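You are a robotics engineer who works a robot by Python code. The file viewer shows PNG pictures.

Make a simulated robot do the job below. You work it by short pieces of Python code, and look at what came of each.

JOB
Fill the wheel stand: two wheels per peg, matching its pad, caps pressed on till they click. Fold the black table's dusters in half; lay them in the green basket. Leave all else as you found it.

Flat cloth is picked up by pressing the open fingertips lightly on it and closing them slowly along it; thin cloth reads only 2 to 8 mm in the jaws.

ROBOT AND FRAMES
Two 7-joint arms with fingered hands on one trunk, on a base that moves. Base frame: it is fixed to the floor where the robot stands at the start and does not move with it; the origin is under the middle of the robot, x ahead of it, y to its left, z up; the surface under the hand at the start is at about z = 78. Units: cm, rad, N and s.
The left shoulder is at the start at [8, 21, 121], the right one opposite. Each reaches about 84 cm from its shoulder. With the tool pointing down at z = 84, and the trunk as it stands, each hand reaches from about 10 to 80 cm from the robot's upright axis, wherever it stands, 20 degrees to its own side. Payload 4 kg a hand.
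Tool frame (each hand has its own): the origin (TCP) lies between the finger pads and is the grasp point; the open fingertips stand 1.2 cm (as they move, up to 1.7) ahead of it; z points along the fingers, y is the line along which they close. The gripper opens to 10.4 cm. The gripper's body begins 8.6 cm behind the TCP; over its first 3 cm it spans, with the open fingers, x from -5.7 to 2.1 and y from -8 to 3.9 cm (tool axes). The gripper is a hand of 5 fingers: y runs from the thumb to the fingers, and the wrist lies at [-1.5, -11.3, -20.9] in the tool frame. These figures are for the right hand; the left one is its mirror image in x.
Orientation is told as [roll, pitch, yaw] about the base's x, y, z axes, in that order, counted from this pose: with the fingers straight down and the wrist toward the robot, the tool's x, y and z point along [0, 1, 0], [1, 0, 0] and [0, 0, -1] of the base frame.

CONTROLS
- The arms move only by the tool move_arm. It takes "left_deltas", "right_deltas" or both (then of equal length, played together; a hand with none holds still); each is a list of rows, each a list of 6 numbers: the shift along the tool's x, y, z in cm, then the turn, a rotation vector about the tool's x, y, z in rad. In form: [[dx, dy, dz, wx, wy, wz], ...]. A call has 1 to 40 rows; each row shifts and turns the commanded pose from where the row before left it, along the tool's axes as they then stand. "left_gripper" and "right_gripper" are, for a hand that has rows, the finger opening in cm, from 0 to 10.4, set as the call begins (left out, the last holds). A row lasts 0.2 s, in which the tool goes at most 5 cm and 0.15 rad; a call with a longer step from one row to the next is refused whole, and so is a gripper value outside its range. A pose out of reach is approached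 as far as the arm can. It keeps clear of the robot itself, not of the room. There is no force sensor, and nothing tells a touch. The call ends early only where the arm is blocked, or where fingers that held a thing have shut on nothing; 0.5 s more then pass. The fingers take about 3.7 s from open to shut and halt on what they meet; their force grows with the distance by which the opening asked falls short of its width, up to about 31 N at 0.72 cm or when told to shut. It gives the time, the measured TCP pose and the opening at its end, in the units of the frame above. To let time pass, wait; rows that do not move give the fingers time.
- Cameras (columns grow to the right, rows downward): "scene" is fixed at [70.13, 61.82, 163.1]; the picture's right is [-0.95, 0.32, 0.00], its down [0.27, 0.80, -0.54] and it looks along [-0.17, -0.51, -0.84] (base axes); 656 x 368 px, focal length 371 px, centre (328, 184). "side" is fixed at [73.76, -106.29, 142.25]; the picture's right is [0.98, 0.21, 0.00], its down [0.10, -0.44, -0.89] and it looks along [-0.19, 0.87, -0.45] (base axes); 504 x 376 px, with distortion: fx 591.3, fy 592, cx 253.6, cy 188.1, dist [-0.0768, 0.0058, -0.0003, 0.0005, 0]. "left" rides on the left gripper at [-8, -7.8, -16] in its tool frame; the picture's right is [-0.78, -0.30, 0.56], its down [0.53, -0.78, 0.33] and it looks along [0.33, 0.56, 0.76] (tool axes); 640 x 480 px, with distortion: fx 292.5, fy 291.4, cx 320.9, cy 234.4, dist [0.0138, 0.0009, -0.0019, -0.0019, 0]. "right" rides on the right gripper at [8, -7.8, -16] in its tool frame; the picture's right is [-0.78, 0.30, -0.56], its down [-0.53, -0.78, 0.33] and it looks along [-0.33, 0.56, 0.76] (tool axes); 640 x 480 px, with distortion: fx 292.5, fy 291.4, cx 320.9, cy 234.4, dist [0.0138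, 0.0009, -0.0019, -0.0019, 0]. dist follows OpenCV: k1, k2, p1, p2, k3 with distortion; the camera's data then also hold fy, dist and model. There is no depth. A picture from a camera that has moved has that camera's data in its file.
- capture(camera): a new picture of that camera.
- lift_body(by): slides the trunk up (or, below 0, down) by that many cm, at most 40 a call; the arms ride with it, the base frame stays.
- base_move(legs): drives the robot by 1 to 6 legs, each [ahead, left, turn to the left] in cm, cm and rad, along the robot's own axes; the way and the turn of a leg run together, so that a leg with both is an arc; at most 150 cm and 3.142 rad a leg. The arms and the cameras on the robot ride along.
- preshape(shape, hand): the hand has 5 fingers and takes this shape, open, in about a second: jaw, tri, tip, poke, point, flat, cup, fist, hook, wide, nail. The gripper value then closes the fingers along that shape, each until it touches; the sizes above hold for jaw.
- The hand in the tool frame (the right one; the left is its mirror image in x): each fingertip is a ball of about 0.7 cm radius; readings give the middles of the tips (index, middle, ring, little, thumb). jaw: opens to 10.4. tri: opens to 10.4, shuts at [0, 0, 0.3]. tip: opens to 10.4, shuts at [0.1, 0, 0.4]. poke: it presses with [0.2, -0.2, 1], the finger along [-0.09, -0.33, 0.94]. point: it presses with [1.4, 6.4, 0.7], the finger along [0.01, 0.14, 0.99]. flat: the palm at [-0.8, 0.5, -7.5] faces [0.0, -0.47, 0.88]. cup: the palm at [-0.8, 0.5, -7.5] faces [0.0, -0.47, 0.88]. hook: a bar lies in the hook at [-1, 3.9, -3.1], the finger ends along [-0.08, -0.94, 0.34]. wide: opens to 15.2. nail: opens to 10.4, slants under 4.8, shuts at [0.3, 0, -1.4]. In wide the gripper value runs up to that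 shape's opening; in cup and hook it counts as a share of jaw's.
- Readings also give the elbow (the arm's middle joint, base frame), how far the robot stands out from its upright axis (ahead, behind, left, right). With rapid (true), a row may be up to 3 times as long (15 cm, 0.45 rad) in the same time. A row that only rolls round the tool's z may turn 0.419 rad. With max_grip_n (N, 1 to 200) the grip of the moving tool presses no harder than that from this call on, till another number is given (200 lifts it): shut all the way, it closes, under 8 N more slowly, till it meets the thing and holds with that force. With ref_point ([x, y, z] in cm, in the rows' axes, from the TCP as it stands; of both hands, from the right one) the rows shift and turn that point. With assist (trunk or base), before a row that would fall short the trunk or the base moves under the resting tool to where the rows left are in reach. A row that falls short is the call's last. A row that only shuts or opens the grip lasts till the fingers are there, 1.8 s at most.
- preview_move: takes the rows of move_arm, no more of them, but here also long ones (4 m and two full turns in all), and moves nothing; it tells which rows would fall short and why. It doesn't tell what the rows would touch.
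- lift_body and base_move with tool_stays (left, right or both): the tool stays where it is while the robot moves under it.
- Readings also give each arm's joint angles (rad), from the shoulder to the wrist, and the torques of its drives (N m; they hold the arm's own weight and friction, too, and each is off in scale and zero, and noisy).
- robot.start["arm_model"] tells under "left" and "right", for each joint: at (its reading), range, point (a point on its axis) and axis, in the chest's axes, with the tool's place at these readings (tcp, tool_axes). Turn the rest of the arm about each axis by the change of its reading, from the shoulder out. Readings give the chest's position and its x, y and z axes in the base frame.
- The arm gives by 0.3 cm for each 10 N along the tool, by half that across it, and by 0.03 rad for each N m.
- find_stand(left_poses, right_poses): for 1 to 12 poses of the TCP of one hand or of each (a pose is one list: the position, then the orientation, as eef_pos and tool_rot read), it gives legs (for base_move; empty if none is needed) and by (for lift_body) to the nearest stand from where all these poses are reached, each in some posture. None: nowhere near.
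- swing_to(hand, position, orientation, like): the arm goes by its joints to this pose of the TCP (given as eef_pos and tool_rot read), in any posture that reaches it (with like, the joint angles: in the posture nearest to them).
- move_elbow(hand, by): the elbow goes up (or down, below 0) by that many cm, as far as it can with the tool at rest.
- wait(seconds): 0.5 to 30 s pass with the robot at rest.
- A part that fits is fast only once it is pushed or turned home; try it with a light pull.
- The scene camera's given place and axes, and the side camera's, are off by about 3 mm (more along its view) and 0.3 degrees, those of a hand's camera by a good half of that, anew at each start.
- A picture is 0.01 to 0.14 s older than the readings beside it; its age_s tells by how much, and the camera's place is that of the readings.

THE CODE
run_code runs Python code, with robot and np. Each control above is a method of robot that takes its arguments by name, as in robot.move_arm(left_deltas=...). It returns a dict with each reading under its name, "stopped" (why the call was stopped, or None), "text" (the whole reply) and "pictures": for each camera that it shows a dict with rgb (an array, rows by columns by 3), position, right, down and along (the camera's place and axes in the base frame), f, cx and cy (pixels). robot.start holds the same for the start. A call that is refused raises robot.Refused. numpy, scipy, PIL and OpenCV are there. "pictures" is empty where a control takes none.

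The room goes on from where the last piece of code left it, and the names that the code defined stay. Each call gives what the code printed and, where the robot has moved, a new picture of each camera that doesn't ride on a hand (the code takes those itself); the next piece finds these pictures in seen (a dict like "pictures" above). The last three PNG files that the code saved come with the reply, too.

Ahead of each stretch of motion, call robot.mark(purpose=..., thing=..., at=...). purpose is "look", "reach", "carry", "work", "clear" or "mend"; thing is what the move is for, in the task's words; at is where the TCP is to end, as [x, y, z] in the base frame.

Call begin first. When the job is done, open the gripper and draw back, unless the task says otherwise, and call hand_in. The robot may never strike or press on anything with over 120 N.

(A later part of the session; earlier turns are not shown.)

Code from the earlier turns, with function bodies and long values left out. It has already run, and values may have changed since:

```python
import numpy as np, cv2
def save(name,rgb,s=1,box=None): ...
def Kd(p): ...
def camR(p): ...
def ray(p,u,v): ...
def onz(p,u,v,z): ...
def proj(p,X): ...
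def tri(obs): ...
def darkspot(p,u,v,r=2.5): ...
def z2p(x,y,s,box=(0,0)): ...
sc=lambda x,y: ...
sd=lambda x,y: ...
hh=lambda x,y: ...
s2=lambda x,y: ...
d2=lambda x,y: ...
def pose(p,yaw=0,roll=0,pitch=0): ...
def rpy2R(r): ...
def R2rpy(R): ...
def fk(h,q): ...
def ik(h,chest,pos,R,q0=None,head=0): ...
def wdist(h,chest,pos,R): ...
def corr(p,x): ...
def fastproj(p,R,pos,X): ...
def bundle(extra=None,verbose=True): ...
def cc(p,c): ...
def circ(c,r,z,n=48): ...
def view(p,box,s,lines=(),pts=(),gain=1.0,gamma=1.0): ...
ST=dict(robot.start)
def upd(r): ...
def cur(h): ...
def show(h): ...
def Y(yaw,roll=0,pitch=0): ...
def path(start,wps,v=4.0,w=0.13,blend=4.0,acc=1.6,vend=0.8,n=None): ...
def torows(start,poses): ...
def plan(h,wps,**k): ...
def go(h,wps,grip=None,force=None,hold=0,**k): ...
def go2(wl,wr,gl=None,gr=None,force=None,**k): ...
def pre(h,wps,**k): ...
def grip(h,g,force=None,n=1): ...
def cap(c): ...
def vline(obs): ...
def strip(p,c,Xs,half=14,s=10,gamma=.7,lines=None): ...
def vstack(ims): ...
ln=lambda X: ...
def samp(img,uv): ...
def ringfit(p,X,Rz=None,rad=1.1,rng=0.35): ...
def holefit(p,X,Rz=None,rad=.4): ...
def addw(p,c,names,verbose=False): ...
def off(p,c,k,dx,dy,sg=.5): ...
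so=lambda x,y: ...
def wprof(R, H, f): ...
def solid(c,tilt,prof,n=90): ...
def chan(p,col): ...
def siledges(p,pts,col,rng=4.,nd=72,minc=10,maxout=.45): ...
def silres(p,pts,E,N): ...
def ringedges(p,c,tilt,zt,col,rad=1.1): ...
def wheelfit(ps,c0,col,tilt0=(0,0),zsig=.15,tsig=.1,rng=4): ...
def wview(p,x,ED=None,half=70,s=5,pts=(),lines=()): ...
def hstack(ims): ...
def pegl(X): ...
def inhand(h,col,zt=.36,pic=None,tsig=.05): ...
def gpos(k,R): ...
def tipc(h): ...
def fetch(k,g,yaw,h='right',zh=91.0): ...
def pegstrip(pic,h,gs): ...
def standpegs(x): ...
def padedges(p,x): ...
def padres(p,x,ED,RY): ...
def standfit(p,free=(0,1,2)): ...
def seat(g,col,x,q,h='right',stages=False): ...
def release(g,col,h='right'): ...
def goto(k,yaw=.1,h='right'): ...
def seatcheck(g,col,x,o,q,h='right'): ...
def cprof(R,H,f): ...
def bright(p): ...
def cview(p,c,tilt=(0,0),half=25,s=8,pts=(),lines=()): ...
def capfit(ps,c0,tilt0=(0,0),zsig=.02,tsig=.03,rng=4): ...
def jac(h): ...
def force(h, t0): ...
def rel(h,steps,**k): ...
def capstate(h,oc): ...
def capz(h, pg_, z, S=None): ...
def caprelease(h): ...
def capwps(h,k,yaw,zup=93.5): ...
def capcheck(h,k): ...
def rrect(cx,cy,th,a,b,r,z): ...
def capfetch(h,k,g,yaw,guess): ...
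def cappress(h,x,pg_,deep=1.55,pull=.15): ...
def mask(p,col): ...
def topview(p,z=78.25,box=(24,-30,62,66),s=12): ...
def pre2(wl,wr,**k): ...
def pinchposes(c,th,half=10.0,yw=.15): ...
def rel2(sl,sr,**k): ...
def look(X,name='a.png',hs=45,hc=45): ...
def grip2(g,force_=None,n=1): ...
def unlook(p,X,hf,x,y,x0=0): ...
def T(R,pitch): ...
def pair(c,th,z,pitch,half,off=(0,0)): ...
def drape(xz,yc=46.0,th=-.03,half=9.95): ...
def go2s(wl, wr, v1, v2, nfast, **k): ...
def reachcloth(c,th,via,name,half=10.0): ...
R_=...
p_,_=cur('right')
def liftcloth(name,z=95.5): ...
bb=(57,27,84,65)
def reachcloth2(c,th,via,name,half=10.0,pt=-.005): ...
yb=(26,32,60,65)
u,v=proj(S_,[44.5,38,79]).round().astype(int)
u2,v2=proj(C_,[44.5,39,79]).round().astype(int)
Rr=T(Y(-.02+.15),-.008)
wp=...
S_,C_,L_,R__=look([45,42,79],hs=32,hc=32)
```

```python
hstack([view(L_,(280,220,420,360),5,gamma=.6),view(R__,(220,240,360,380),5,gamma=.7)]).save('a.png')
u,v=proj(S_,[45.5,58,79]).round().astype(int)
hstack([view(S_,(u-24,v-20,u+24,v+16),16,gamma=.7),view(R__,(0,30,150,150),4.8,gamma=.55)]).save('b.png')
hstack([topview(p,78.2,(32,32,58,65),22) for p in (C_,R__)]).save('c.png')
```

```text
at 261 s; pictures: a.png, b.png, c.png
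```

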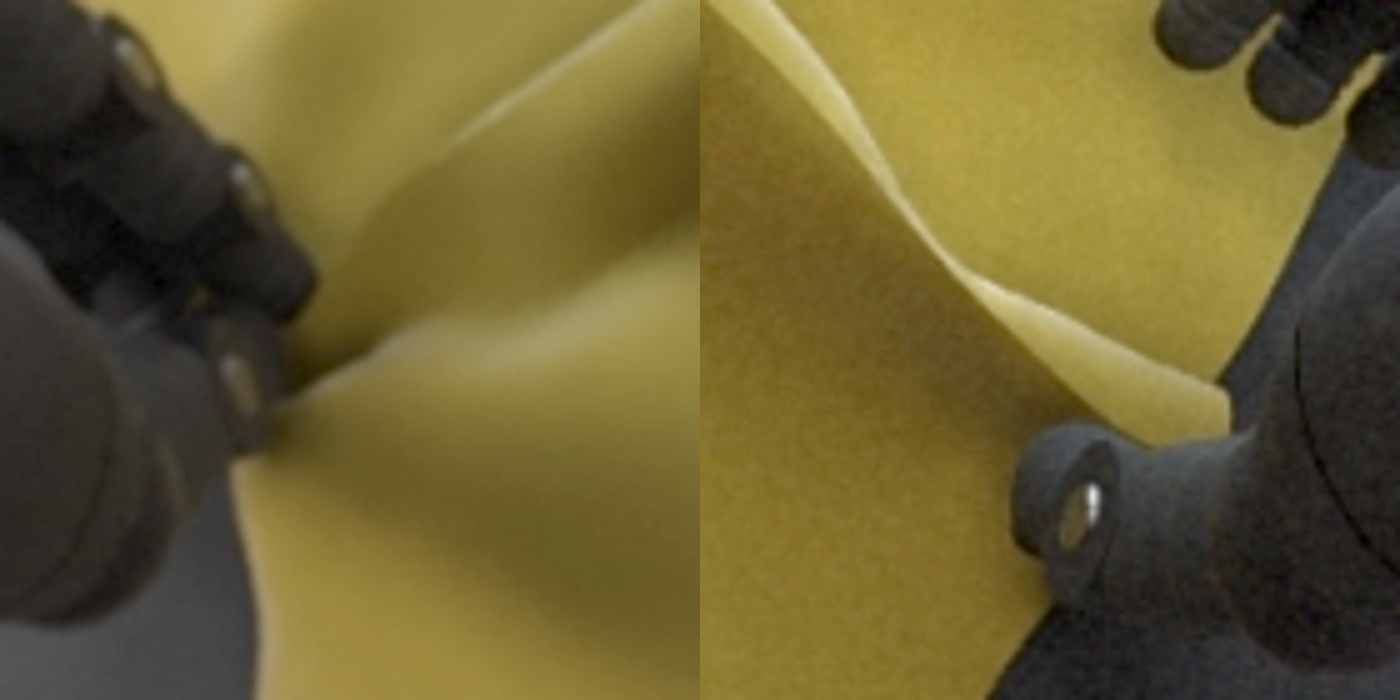

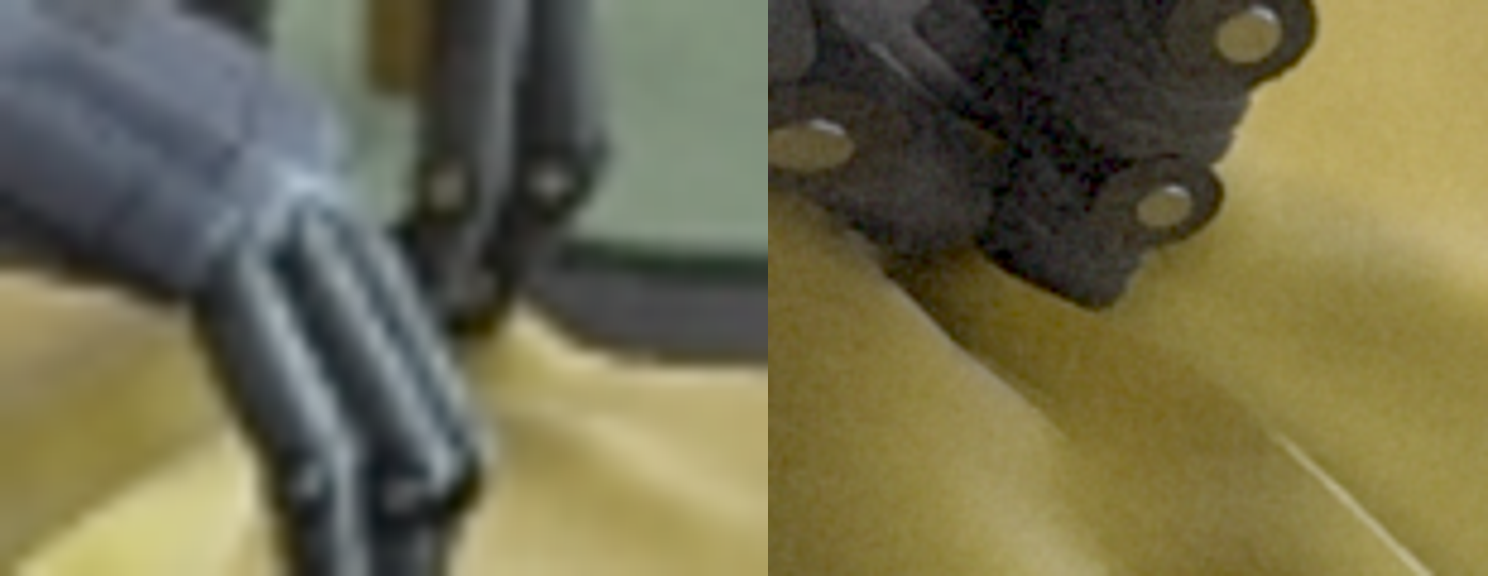

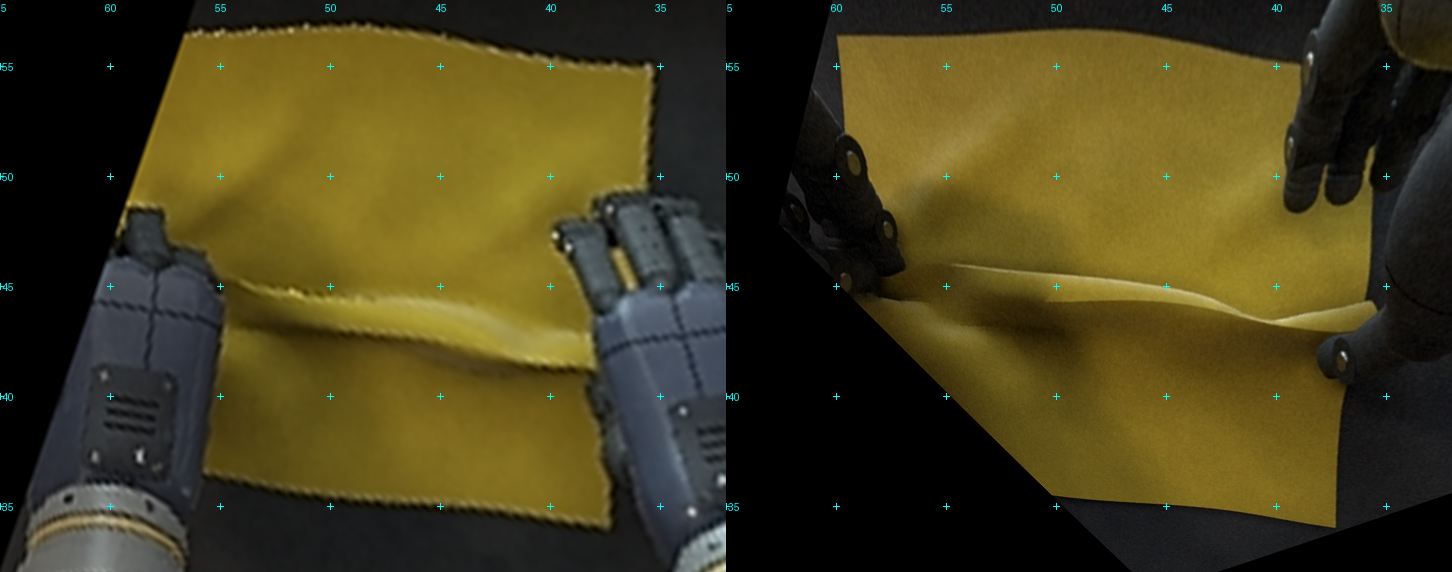

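```python
robot.mark(purpose='mend',thing='yellow duster',at=[44.65,39.0,79.1])
Rr=T(Y(.04),-.012); R0=cur('right')[1]
Rm=T(Y(.08),-.01)
wp=[([44.6,38.9,80.4],Rm),([44.65,39.0,79.9],Rr),([44.65,39.0,79.45],Rr)]
upd(robot.move_arm(right_deltas=torows(cur('right'),[(np.array(p),R_) for p,R_ in wp]+[(np.array([44.65,39.0,z]),Rr) for z in (79.1,78.93)]))); show('right')
p_,R_=cur('right'); print((np.array(ST['right_fingertips'])@R_.T+p_).round(2).tolist())
upd(robot.move_arm(right_deltas=[[0.]*6],right_gripper=2.8,max_grip_n=25)); show('left'); show('right')
print(ST['left_fingertips'],ST['right_fingertips'])
S_,C_,L_,R__=look([45,42,79],hs=32,hc=32)
hstack([topview(p,78.2,yb,12) for p in (C_,S_,L_,R__)]).save('b.png')
hstack([view(L_,(280,220,420,360),5,gamma=.6),view(R__,(220,220,360,360),5,gamma=.7)]).save('c.png')
```

```text
Traceback (most recent call last):
  File "code92", line 5, in <module>
    upd(robot.move_arm(right_deltas=torows(cur('right'),[(np.array(p),R_) for p,R_ in wp]+[(np.array([44.65,39.0,z]),Rr) for z in (79.1,78.93)]))); show('right')
        ~~~~~~~~~~~~~~^^^^^^^^^^^^^^^^^^^^^^^^^^^^^^^^^^^^^^^^^^^^^^^^^^^^^^^^^^^^^^^^^^^^^^^^^^^^^^^^^^^^^^^^^^^^^^^^^^^^^^^^^^^^^^^^^^^^^^^^^^^
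Refused: row 2 steps farther than a row can; nothing moved
at 261 s; pictures: scene, side
```

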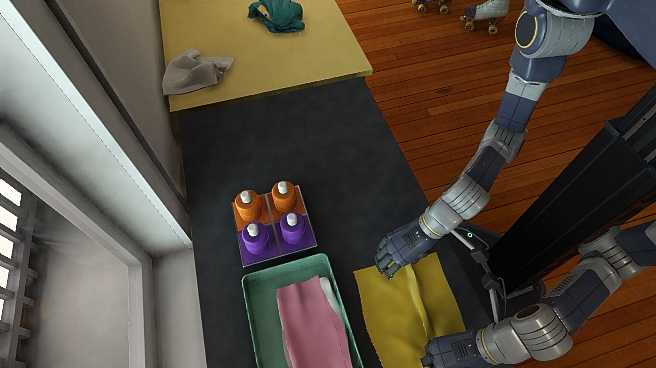

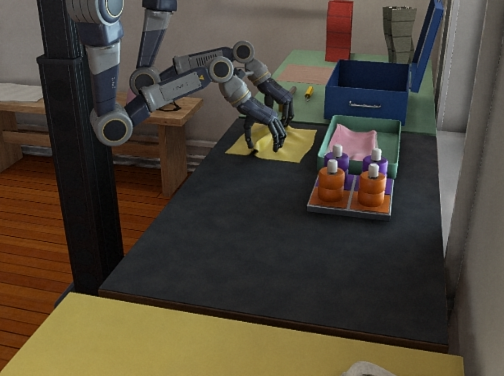

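```python
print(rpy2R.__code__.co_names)
R0=np.array([[0.,1,0],[1,0,0],[0,0,-1]])
assert np.allclose(T(Y(.04),-.012),Rr,atol=1e-6)
print(cur('right')[1].round(3))
Rr=T(Y(.04),-.012); Rm=T(Y(.08),-.01)
wp=[([44.6,38.9,80.5],Rm),([44.65,39.0,80.0],Rr),([44.65,39.0,79.5],Rr),([44.65,39.0,79.12],Rr),([44.65,39.0,78.93],Rr)]
rows=torows(cur('right'),[(np.array(p),R_) for p,R_ in wp]); print(np.round(rows,3))
assert np.abs(np.array(rows)[:,3:]).max()<.07
robot.mark(purpose='mend',thing='yellow duster',at=[44.65,39.0,79.1])
upd(robot.move_arm(right_deltas=rows)); show('right')
p_,R_=cur('right'); print((np.array(ST['right_fingertips'])@R_.T+p_).round(2).tolist())
upd(robot.move_arm(right_deltas=[[0.]*6],right_gripper=2.8,max_grip_n=25)); show('left'); show('right')
print(ST['left_fingertips'],ST['right_fingertips'])
S_,C_,L_,R__=look([45,42,79],hs=32,hc=32)
hstack([topview(p,78.2,yb,12) for p in (C_,S_,L_,R__)]).save('b.png')
hstack([view(L_,(280,220,420,360),5,gamma=.6),view(R__,(220,220,360,360),5,gamma=.7)]).save('c.png')
```

```text
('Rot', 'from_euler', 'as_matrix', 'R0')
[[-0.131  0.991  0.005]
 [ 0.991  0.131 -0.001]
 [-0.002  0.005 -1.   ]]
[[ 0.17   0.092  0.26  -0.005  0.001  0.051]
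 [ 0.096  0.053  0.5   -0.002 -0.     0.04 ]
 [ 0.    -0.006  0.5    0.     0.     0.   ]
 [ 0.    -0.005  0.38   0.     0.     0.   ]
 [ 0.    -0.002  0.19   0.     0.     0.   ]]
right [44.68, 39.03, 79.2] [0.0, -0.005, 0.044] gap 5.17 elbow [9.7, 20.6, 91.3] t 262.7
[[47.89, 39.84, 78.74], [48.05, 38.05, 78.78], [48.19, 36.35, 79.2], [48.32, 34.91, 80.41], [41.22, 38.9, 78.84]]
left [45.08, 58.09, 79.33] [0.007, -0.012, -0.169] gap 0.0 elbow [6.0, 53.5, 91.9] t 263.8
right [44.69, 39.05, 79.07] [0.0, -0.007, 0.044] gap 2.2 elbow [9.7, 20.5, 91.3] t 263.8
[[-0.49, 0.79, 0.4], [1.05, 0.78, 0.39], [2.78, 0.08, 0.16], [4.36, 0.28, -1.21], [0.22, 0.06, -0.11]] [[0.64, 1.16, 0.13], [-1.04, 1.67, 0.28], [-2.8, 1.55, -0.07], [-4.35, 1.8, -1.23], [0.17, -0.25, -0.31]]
at 264 s; pictures: scene, side, a.png, b.png, c.png
```

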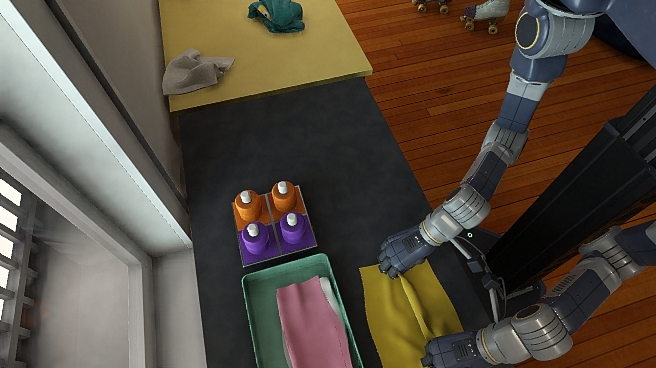

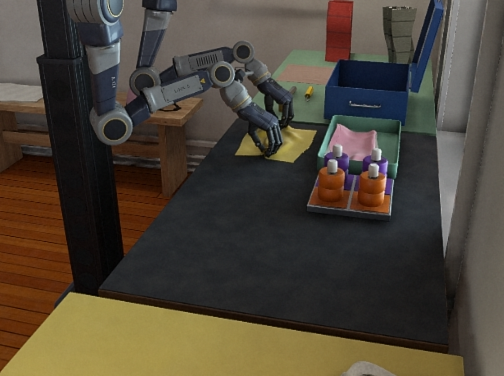

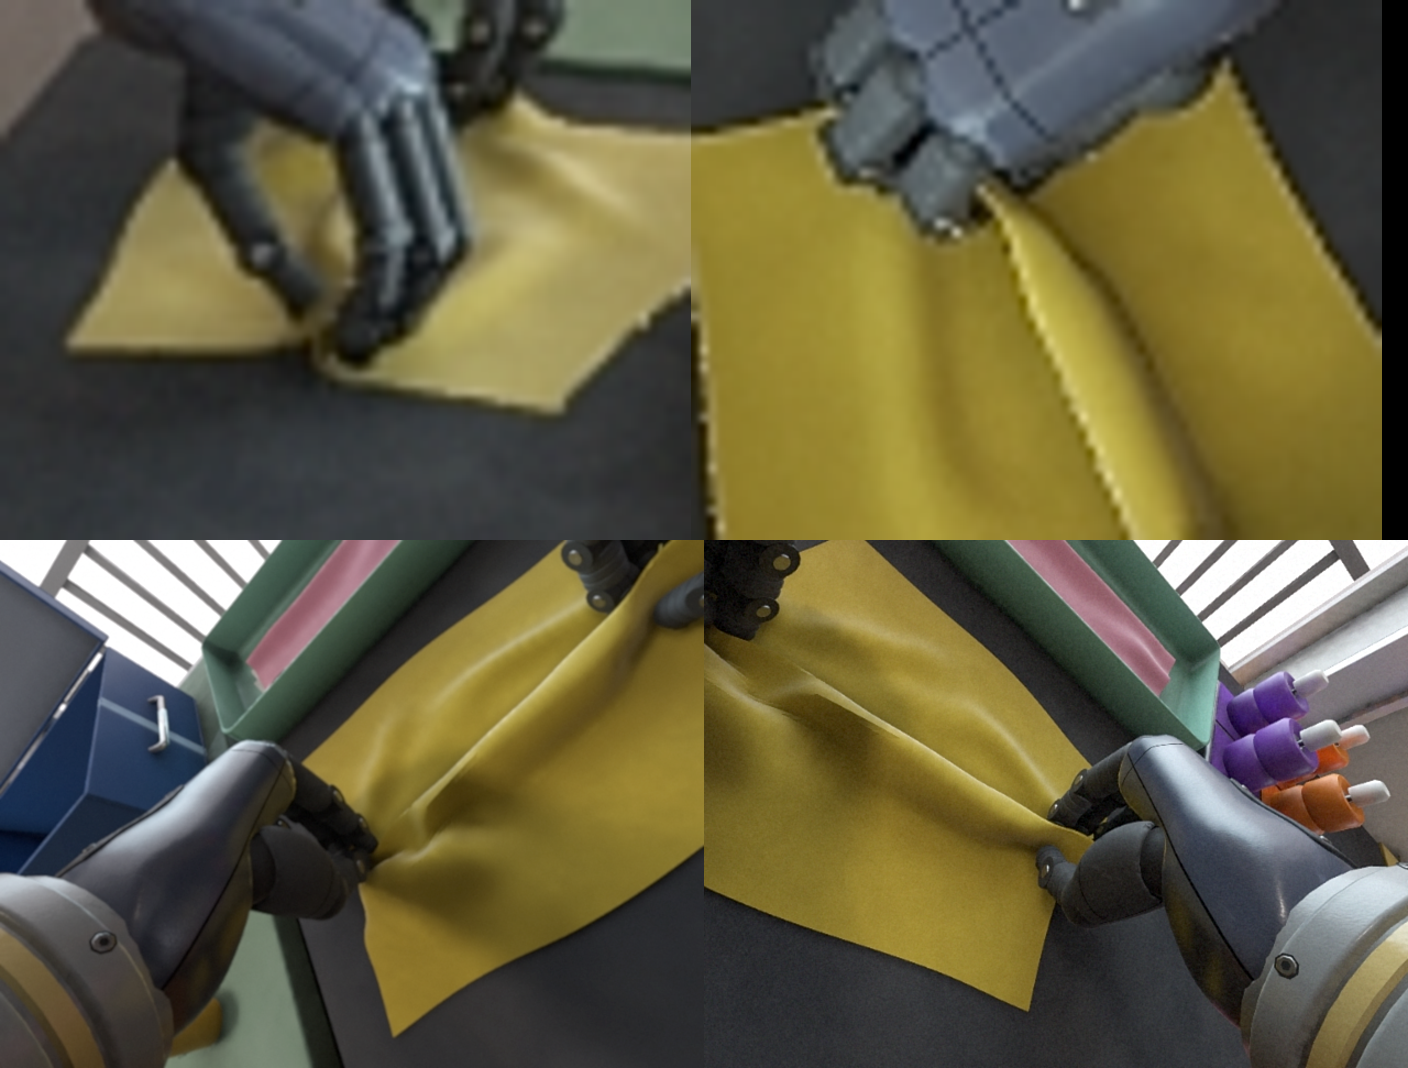

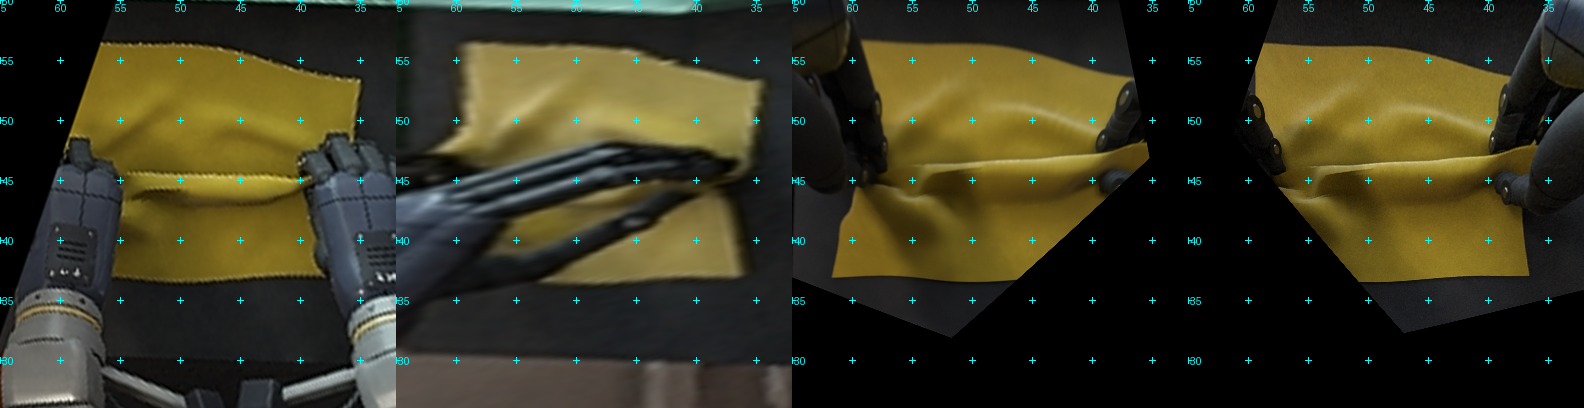

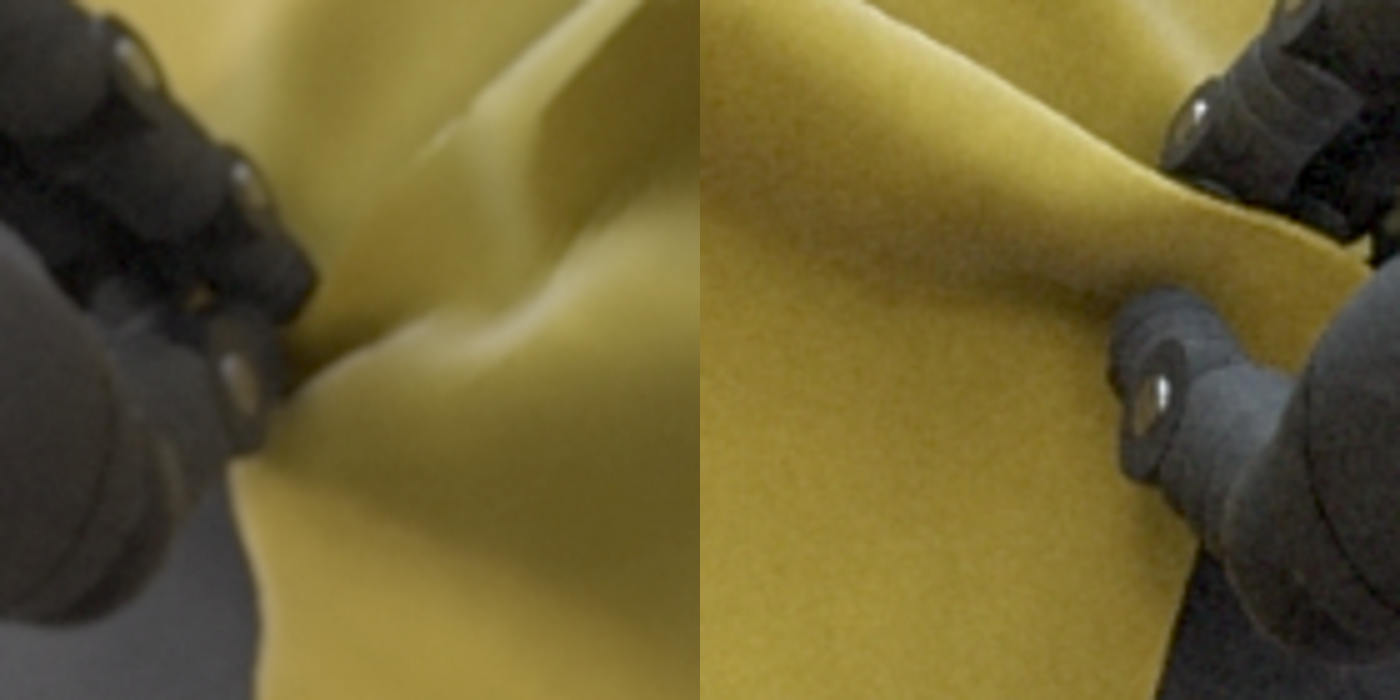

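```python
robot.mark(purpose='work',thing='yellow duster',at=[44.7,39.0,82.5])
upd(robot.move_arm(right_deltas=[[0.]*6],right_gripper=0,max_grip_n=25)); show('right'); print(ST['right_fingertips'])
st=[[0,0,v] for v in (.4,.6,.8,.8,.6)]
rel2(st,st)
print(ST['left_fingertips'],ST['right_fingertips'])
S_,C_,L_,R__=look([45,48,80],hs=40,hc=40)
hstack([topview(p,78.2,yb,12) for p in (C_,S_,L_,R__)]).save('b.png')
hstack([view(L_,(280,220,420,360),5,gamma=.6),view(R__,(220,220,360,360),5,gamma=.7)]).save('c.png')
```

```text
right [44.57, 39.1, 79.12] [0.0, -0.007, 0.044] gap 1.06 elbow [9.7, 20.5, 91.3] t 264.6
[[0.7, 0.85, 0.27], [-1.23, 1.16, 0.35], [-2.82, 0.97, 0.06], [-4.29, 1.09, -1.16], [0.08, -0.6, -0.03]]
left [45.05, 58.12, 82.03] [0.003, -0.003, -0.169] gap 0.0 elbow [6.8, 55.2, 91.5] t 266.3
right [44.67, 39.16, 82.13] [0.0, -0.005, 0.044] gap 0.11 elbow [10.0, 21.9, 91.5] t 266.3
[[-0.62, 0.75, 0.44], [1.14, 0.86, 0.59], [2.78, 0.03, 0.14], [4.3, 0.25, -1.12], [0.31, 0.06, -0.06]] [[0.28, 0.93, 0.38], [-1.09, 1.03, 0.52], [-2.8, 0.19, 0.12], [-4.33, 0.42, -1.22], [-0.52, -0.26, -0.01]]
at 266 s; pictures: scene, side, a.png, b.png, c.png
```

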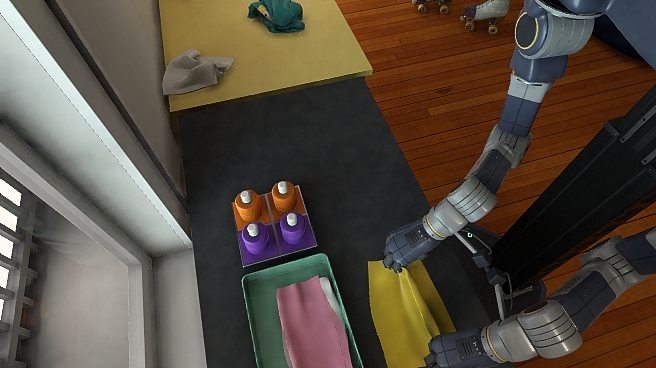

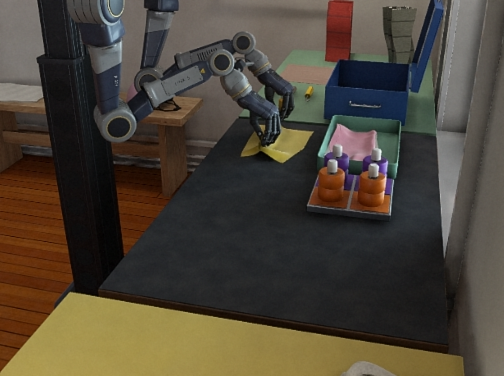

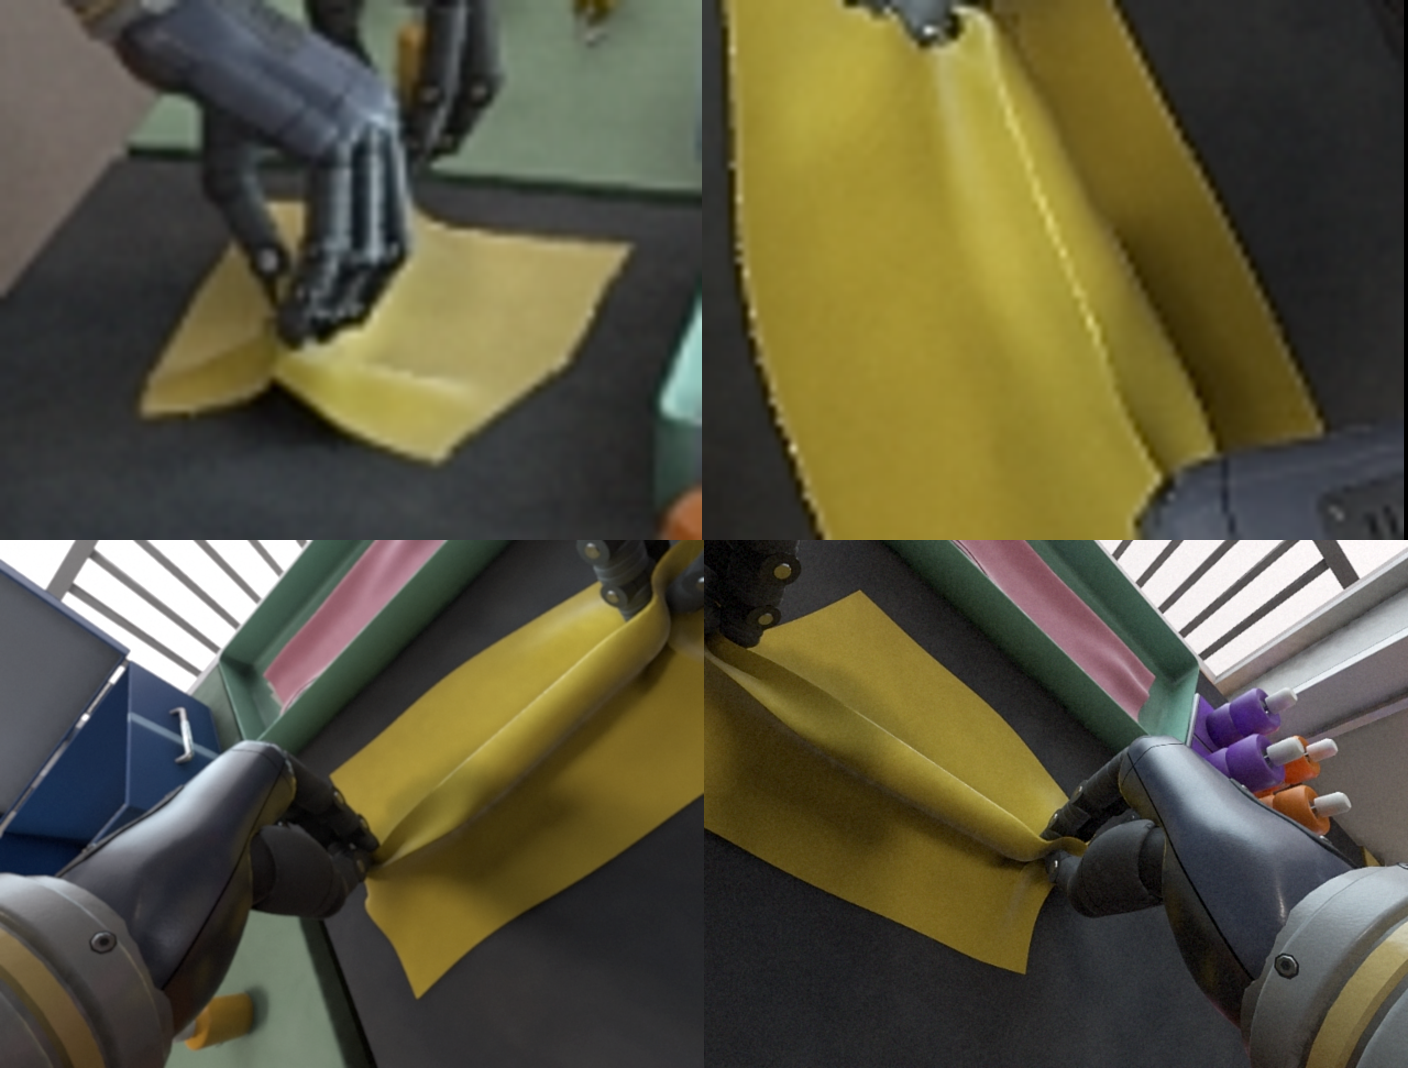

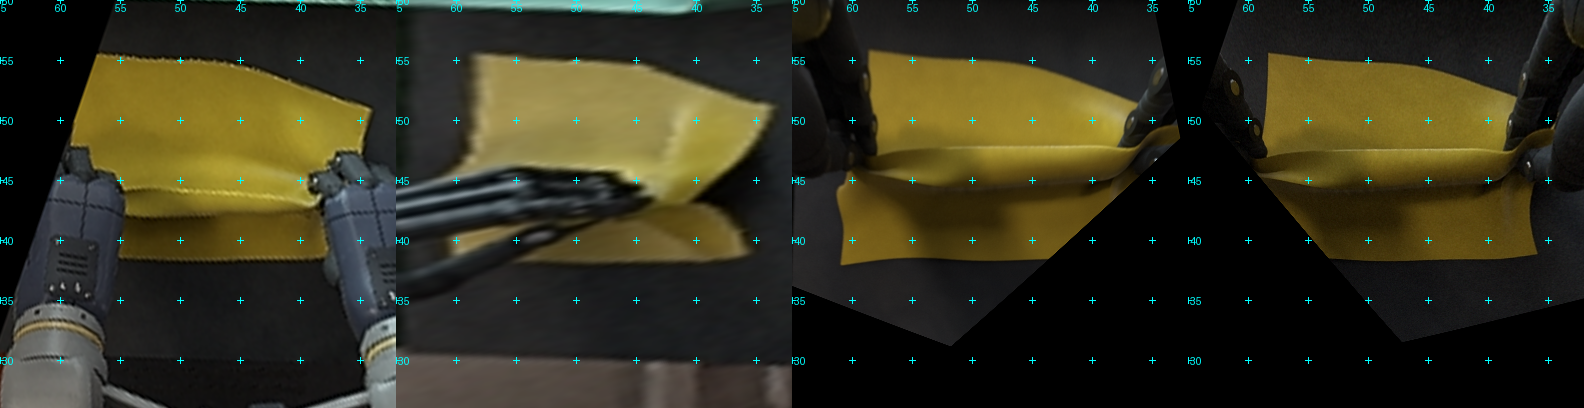

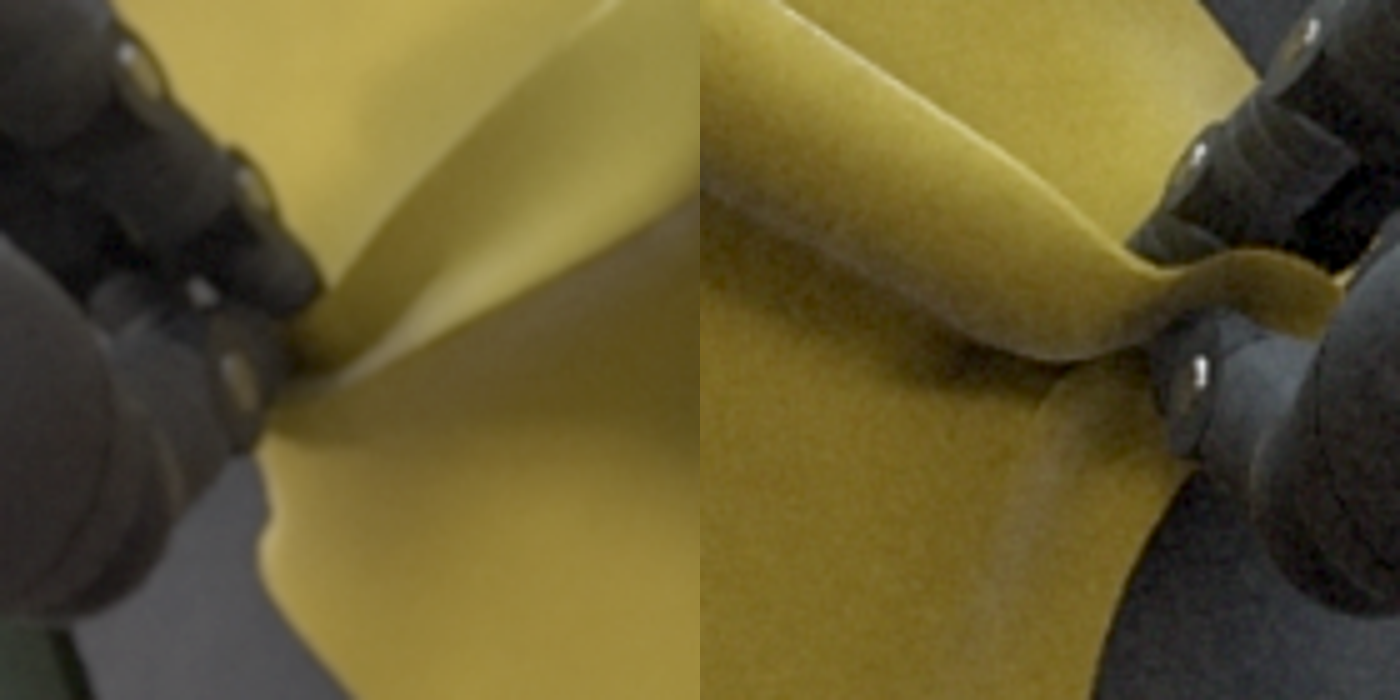

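```python
def PL(x,y,z,pt,yaw=-.17): return (np.array([x,y,z],float),T(Y(yaw),pt))
def PR(x,y,z,pt,yaw=.09): return (np.array([x,y,z],float),T(Y(yaw),pt))
wl=[PL(45.1,58.05,88,-.01),PL(46.5,57.6,94.0,-.02),PL(53,56.7,96.6,-.05)]
wr=[PR(44.7,39.15,87.3,-.01,.05),PR(46.1,38.75,92.5,-.02,.07),PR(52.6,37.85,94.9,-.05)]
r=pre2(wl,wr,v=2.2,vend=.4,acc=.4); assert r['text'].startswith('every')
robot.mark(purpose='work',thing='yellow duster',at=[52.6,37.85,94.9])
go2(wl,wr,v=2.2,vend=.4,acc=.4)
S_,C_,L_,R__=look([53,47,90],hs=40,hc=50)
```

```text
every row is in reach
left fingertips at the last pose, as now bent (base frame): [[53.7, 56.1, 96.1], [54.0, 57.9, 96.1], [53.5, 59.6, 96.5], [53.9, 61.0, 97.8], [53.2, 57.1, 96.7]]
right fingertips at the last pose, as now bent (base frame): [[53.0, 38.7, 94.5], [53.8, 36.6, 94.4], [52.9, 34.9, 94.8], [53.0, 33.6, 96.1], [52.4, 37.3, 94.9]]
left [52.99, 56.8, 96.65] [0.009, -0.049, -0.175] gap 0.0 elbow [22.3, 70.9, 96.0] t 271.2
right [52.53, 37.85, 94.91] [-0.005, -0.054, 0.084] gap 0.0 elbow [16.9, 32.7, 96.2] t 271.2
at 271 s; pictures: scene, side, a.png
```

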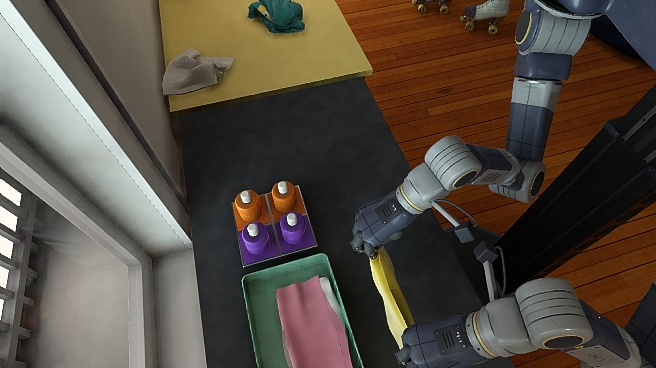

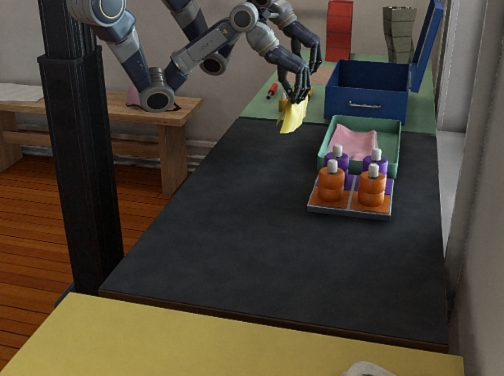

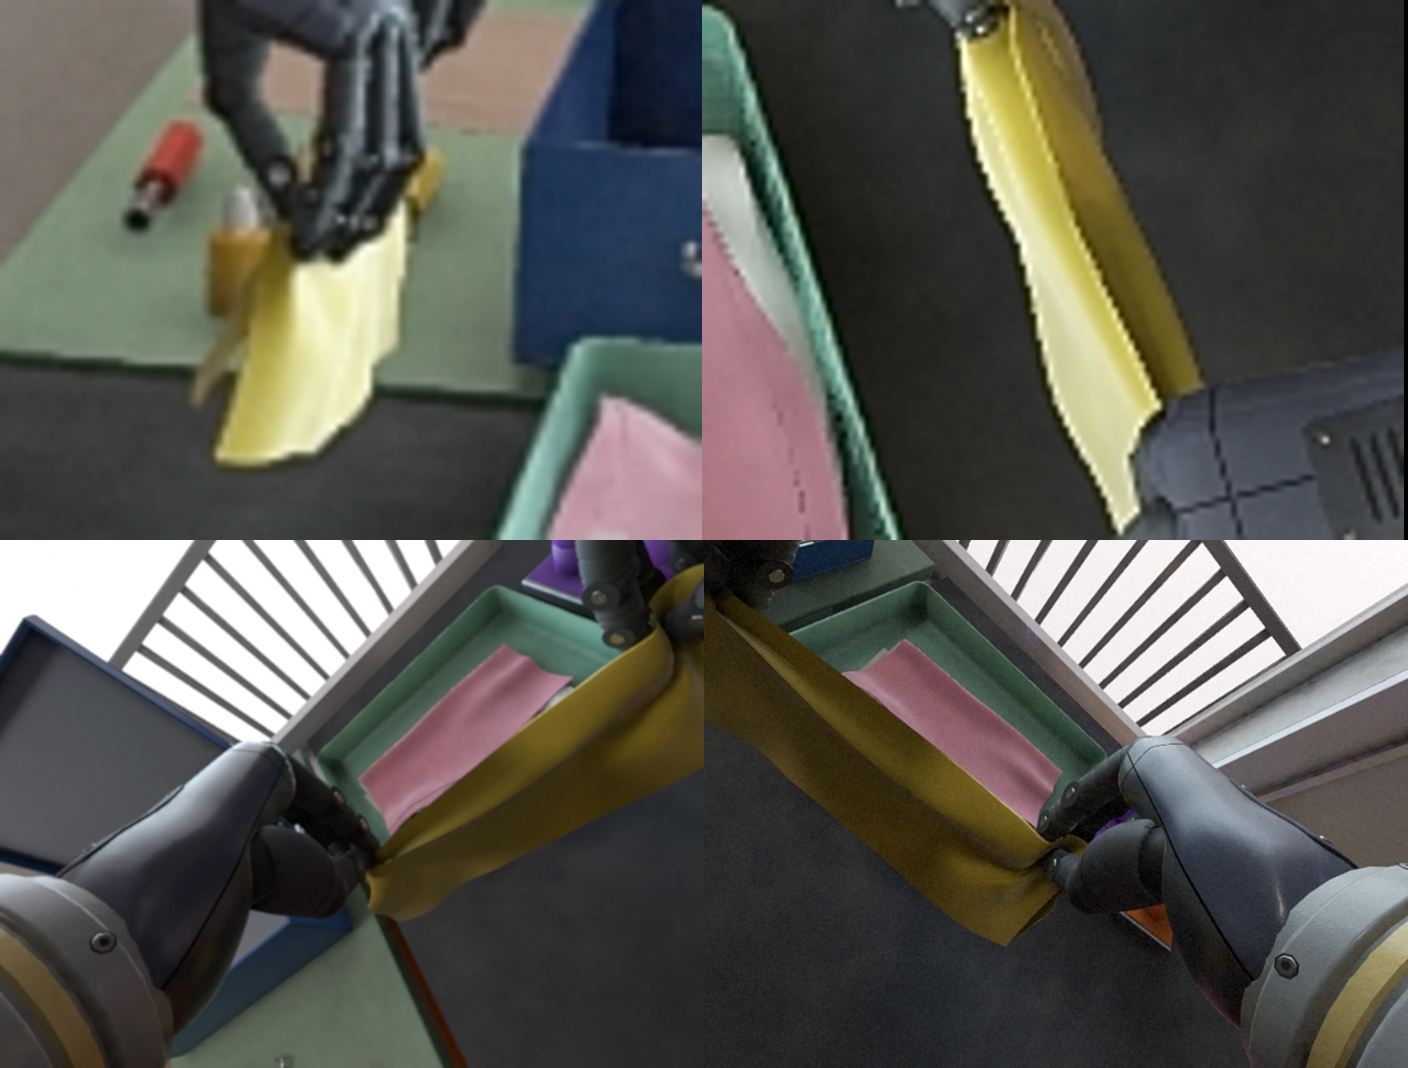

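```python
hstack([view(L_,(300,240,460,380),4.5,gamma=.5),view(R__,(200,250,360,390),4.5,gamma=.5)]).save('a.png')
hstack([view(S_,(268,85,318,140),14,gamma=.9),view(C_,(360,240,425,368),6,gamma=.7)]).save('b.png')
hstack([view(L_,(500,0,640,220),3.5,gamma=.5),view(R__,(0,0,140,220),3.5,gamma=.5)]).save('c.png')
u,v=proj(S_,[53,47,90]).round().astype(int); print(u,v)
sv=lambda x,y:(u-52+(x+.5)/6.75-.5,v-40+(y+.5)/6.75-.5)
print(tri([(S_,*sv(195,410)),(R__,273.6,368.2)]))
print(tri([(S_,*sv(217,462)),(R__,321,332)]))
```

```text
300 105
(array([48.65123512, 35.07618145, 88.01176838]), [[-0.0, 0.0], [0.0, -0.0]])
(array([51.66143893, 31.91372531, 87.82006009]), [[6.2, -1.7], [-4.8, 18.7]])
at 271 s; pictures: a.png, b.png, c.png
```

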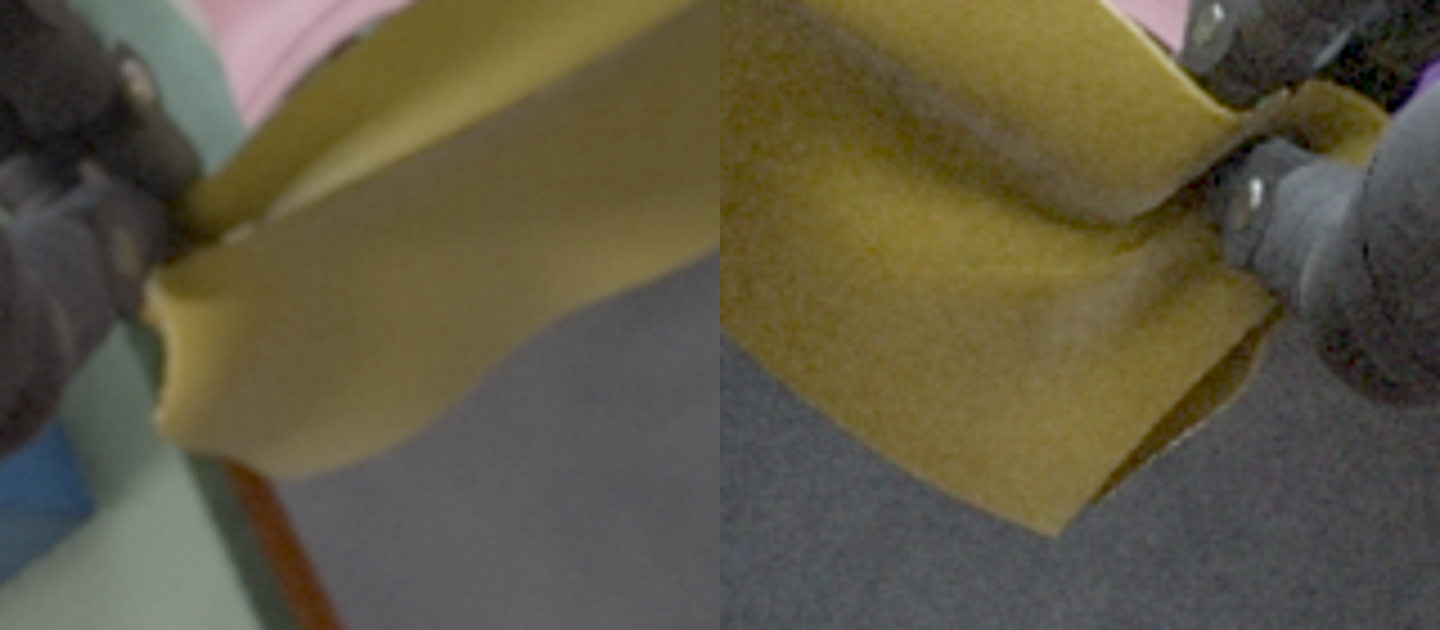

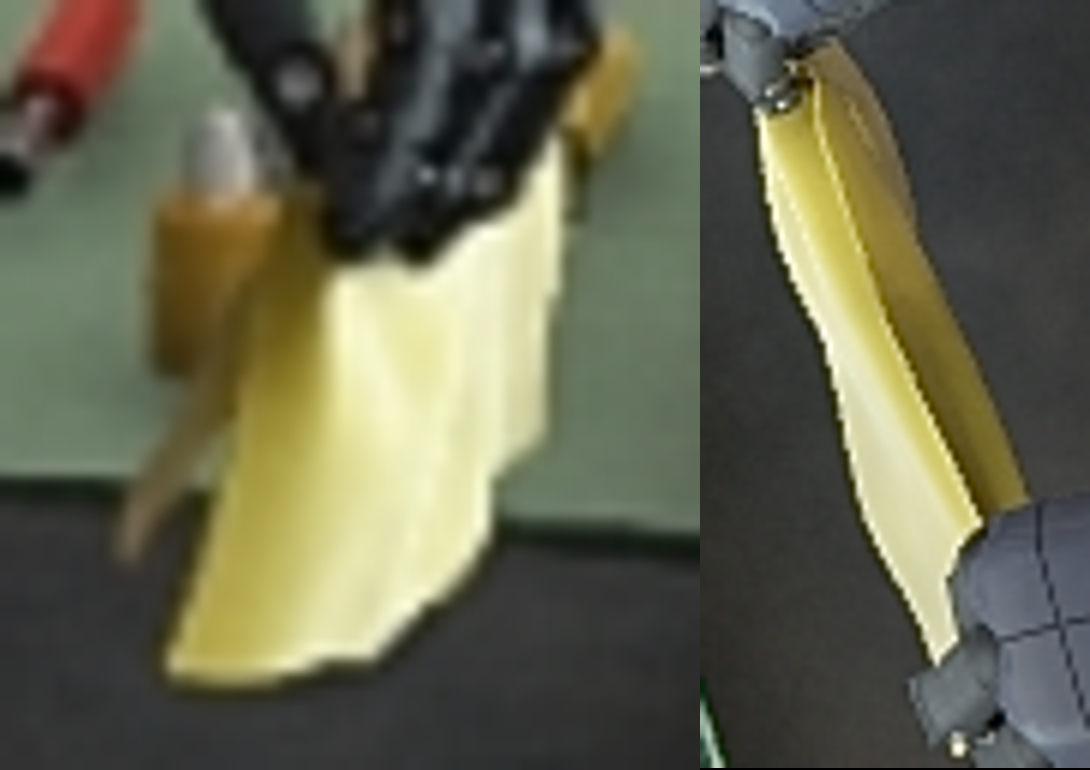

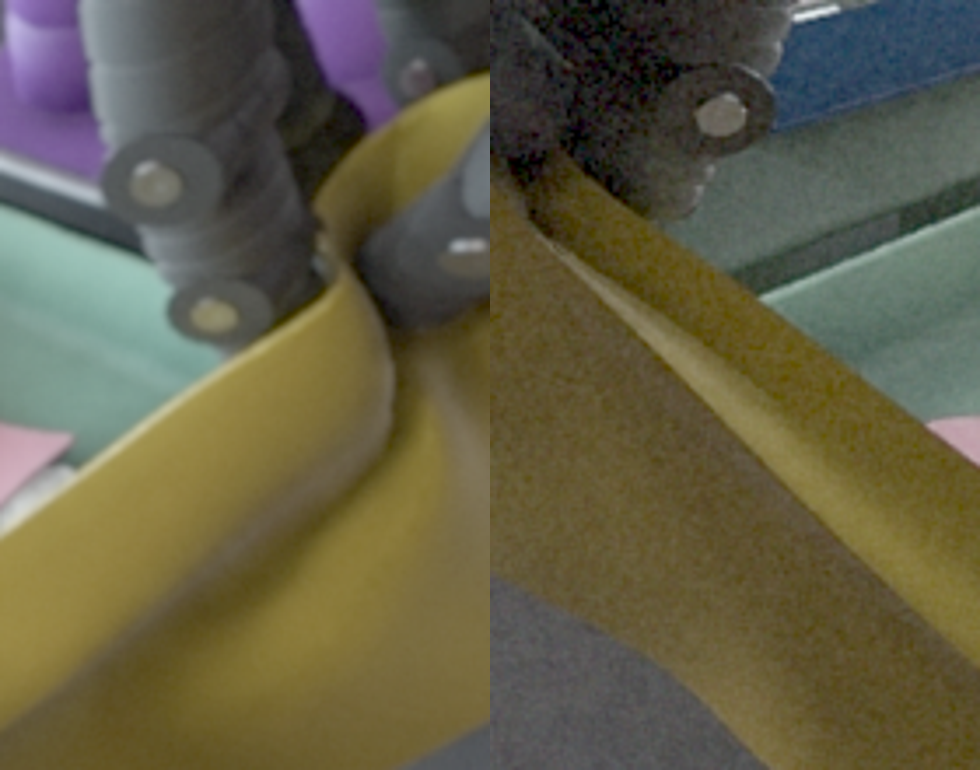

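```python
def aty(p,u,v,y):
    o,r=ray(p,u,v); return (o+r*(y-o[1])/r[1]).round(1)
def atx(p,u,v,x):
    o,r=ray(p,u,v); return (o+r*(x-o[0])/r[0]).round(1)
def atz(p,u,v,z):
    o,r=ray(p,u,v); return (o+r*(z-o[2])/r[2]).round(1)
s2=lambda x,y:(268+(x+.5)/14-.5,85+(y+.5)/14-.5)
for nm,(x,y),ys in (('farR',(165,672),(34,35,36,37)),('far b1',(375,660),(38,40,42)),('far b2',(490,540),(46,48,50)),('far b3',(492,480),(50,52,54)),('farL',(548,440),(55,57,59))):
    print(nm,[aty(S_,*s2(x,y),yy).tolist() for yy in ys])
c2=lambda x,y:(360+(x-700+.5)/6-.5,240+(y+.5)/6-.5)
for nm,(x,y) in (('c1',(762,125)),('c2',(775,250)),('c3',(828,350)),('c4',(858,510)),('c5',(935,665))):
    print(nm,[atz(C_,*c2(x,y),z).tolist() for z in (84,85,86)])
print('nearL',[atz(L_,335.5,336,z).tolist() for z in (86,87,88,89,90)])
for uv in ((362,346),(395,334),(420,313),(459,294),(520,268),(639,210)): print('near edge',[atz(L_,*uv,z).tolist() for z in (87,88,89)])
for uv in ((273.6,368),(240,353),(200,325),(120,258),(60,200)): print('near edge R',[atz(R__,*uv,z).tolist() for z in (87,88,89)])
```

```text
farR [[49.6, 34.0, 86.5], [49.4, 35.0, 86.1], [49.3, 36.0, 85.7], [49.1, 37.0, 85.3]]
far b1 [[52.9, 38.0, 85.5], [52.6, 40.0, 84.7], [52.3, 42.0, 83.9]]
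far b2 [[54.0, 46.0, 85.1], [53.7, 48.0, 84.3], [53.4, 50.0, 83.6]]
far b3 [[53.4, 50.0, 84.8], [53.2, 52.0, 84.1], [52.9, 54.0, 83.4]]
farL [[53.9, 55.0, 84.0], [53.6, 57.0, 83.2], [53.4, 59.0, 82.5]]
c1 [[51.5, 36.1, 84.0], [51.7, 36.4, 85.0], [52.0, 36.8, 86.0]]
c2 [[52.9, 40.7, 84.0], [53.1, 40.9, 85.0], [53.3, 41.2, 86.0]]
c3 [[52.5, 44.6, 84.0], [52.7, 44.8, 85.0], [52.9, 45.1, 86.0]]
c4 [[53.7, 49.9, 84.0], [53.9, 50.1, 85.0], [54.1, 50.2, 86.0]]
c5 [[53.2, 55.2, 84.0], [53.4, 55.3, 85.0], [53.7, 55.4, 86.0]]
nearL [[54.9, 63.1, 86.0], [54.5, 62.6, 87.0], [54.0, 62.1, 88.0], [53.6, 61.6, 89.0], [53.1, 61.1, 90.0]]
near edge [[52.1, 60.6, 87.0], [51.8, 60.2, 88.0], [51.4, 59.8, 89.0]]
near edge [[51.2, 57.4, 87.0], [50.9, 57.1, 88.0], [50.6, 56.8, 89.0]]
near edge [[51.4, 54.5, 87.0], [51.1, 54.4, 88.0], [50.7, 54.2, 89.0]]
near edge [[50.7, 51.1, 87.0], [50.4, 51.1, 88.0], [50.1, 51.0, 89.0]]
near edge [[49.7, 46.5, 87.0], [49.4, 46.7, 88.0], [49.1, 46.8, 89.0]]
near edge [[48.3, 39.1, 87.0], [48.1, 39.5, 88.0], [47.9, 40.0, 89.0]]
near edge R [[48.9, 34.6, 87.0], [48.7, 35.1, 88.0], [48.4, 35.5, 89.0]]
near edge R [[48.6, 37.7, 87.0], [48.4, 38.0, 88.0], [48.2, 38.4, 89.0]]
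near edge R [[48.9, 41.5, 87.0], [48.7, 41.6, 88.0], [48.4, 41.8, 89.0]]
near edge R [[50.1, 48.6, 87.0], [49.8, 48.5, 88.0], [49.5, 48.3, 89.0]]
near edge R [[51.3, 53.7, 87.0], [51.0, 53.3, 88.0], [50.6, 53.0, 89.0]]
at 271 s; pictures: none, as the robot has not moved
```

```python
wl=[PL(60.3,56.1,96.4,-.08),PL(64.7,55.9,93.0,-.1),PL(67.2,55.3,89.2,-.1)]
wr=[PR(61.0,37.2,94.3,-.08),PR(65.6,37.05,90.3,-.1),PR(68.4,36.45,87.1,-.1)]
robot.mark(purpose='carry',thing='yellow duster',at=[72.7,36.4,80.8])
go2s(wl,wr,2.4,1.3,1,blend=2)
S_,C_,L_,R__=look([66,46,83],hs=40,hc=50)
hstack([topview(p,80,bb,14) for p in (C_,L_,R__)]).save('b.png')
```

```text
left [67.24, 55.35, 89.1] [0.014, -0.1, -0.168] gap 0.0 elbow [27.8, 69.4, 98.6] t 274.6
right [68.48, 36.46, 87.14] [-0.009, -0.099, 0.093] gap 0.0 elbow [25.7, 32.3, 100.0] t 274.6
at 275 s; pictures: scene, side, a.png, b.png
```

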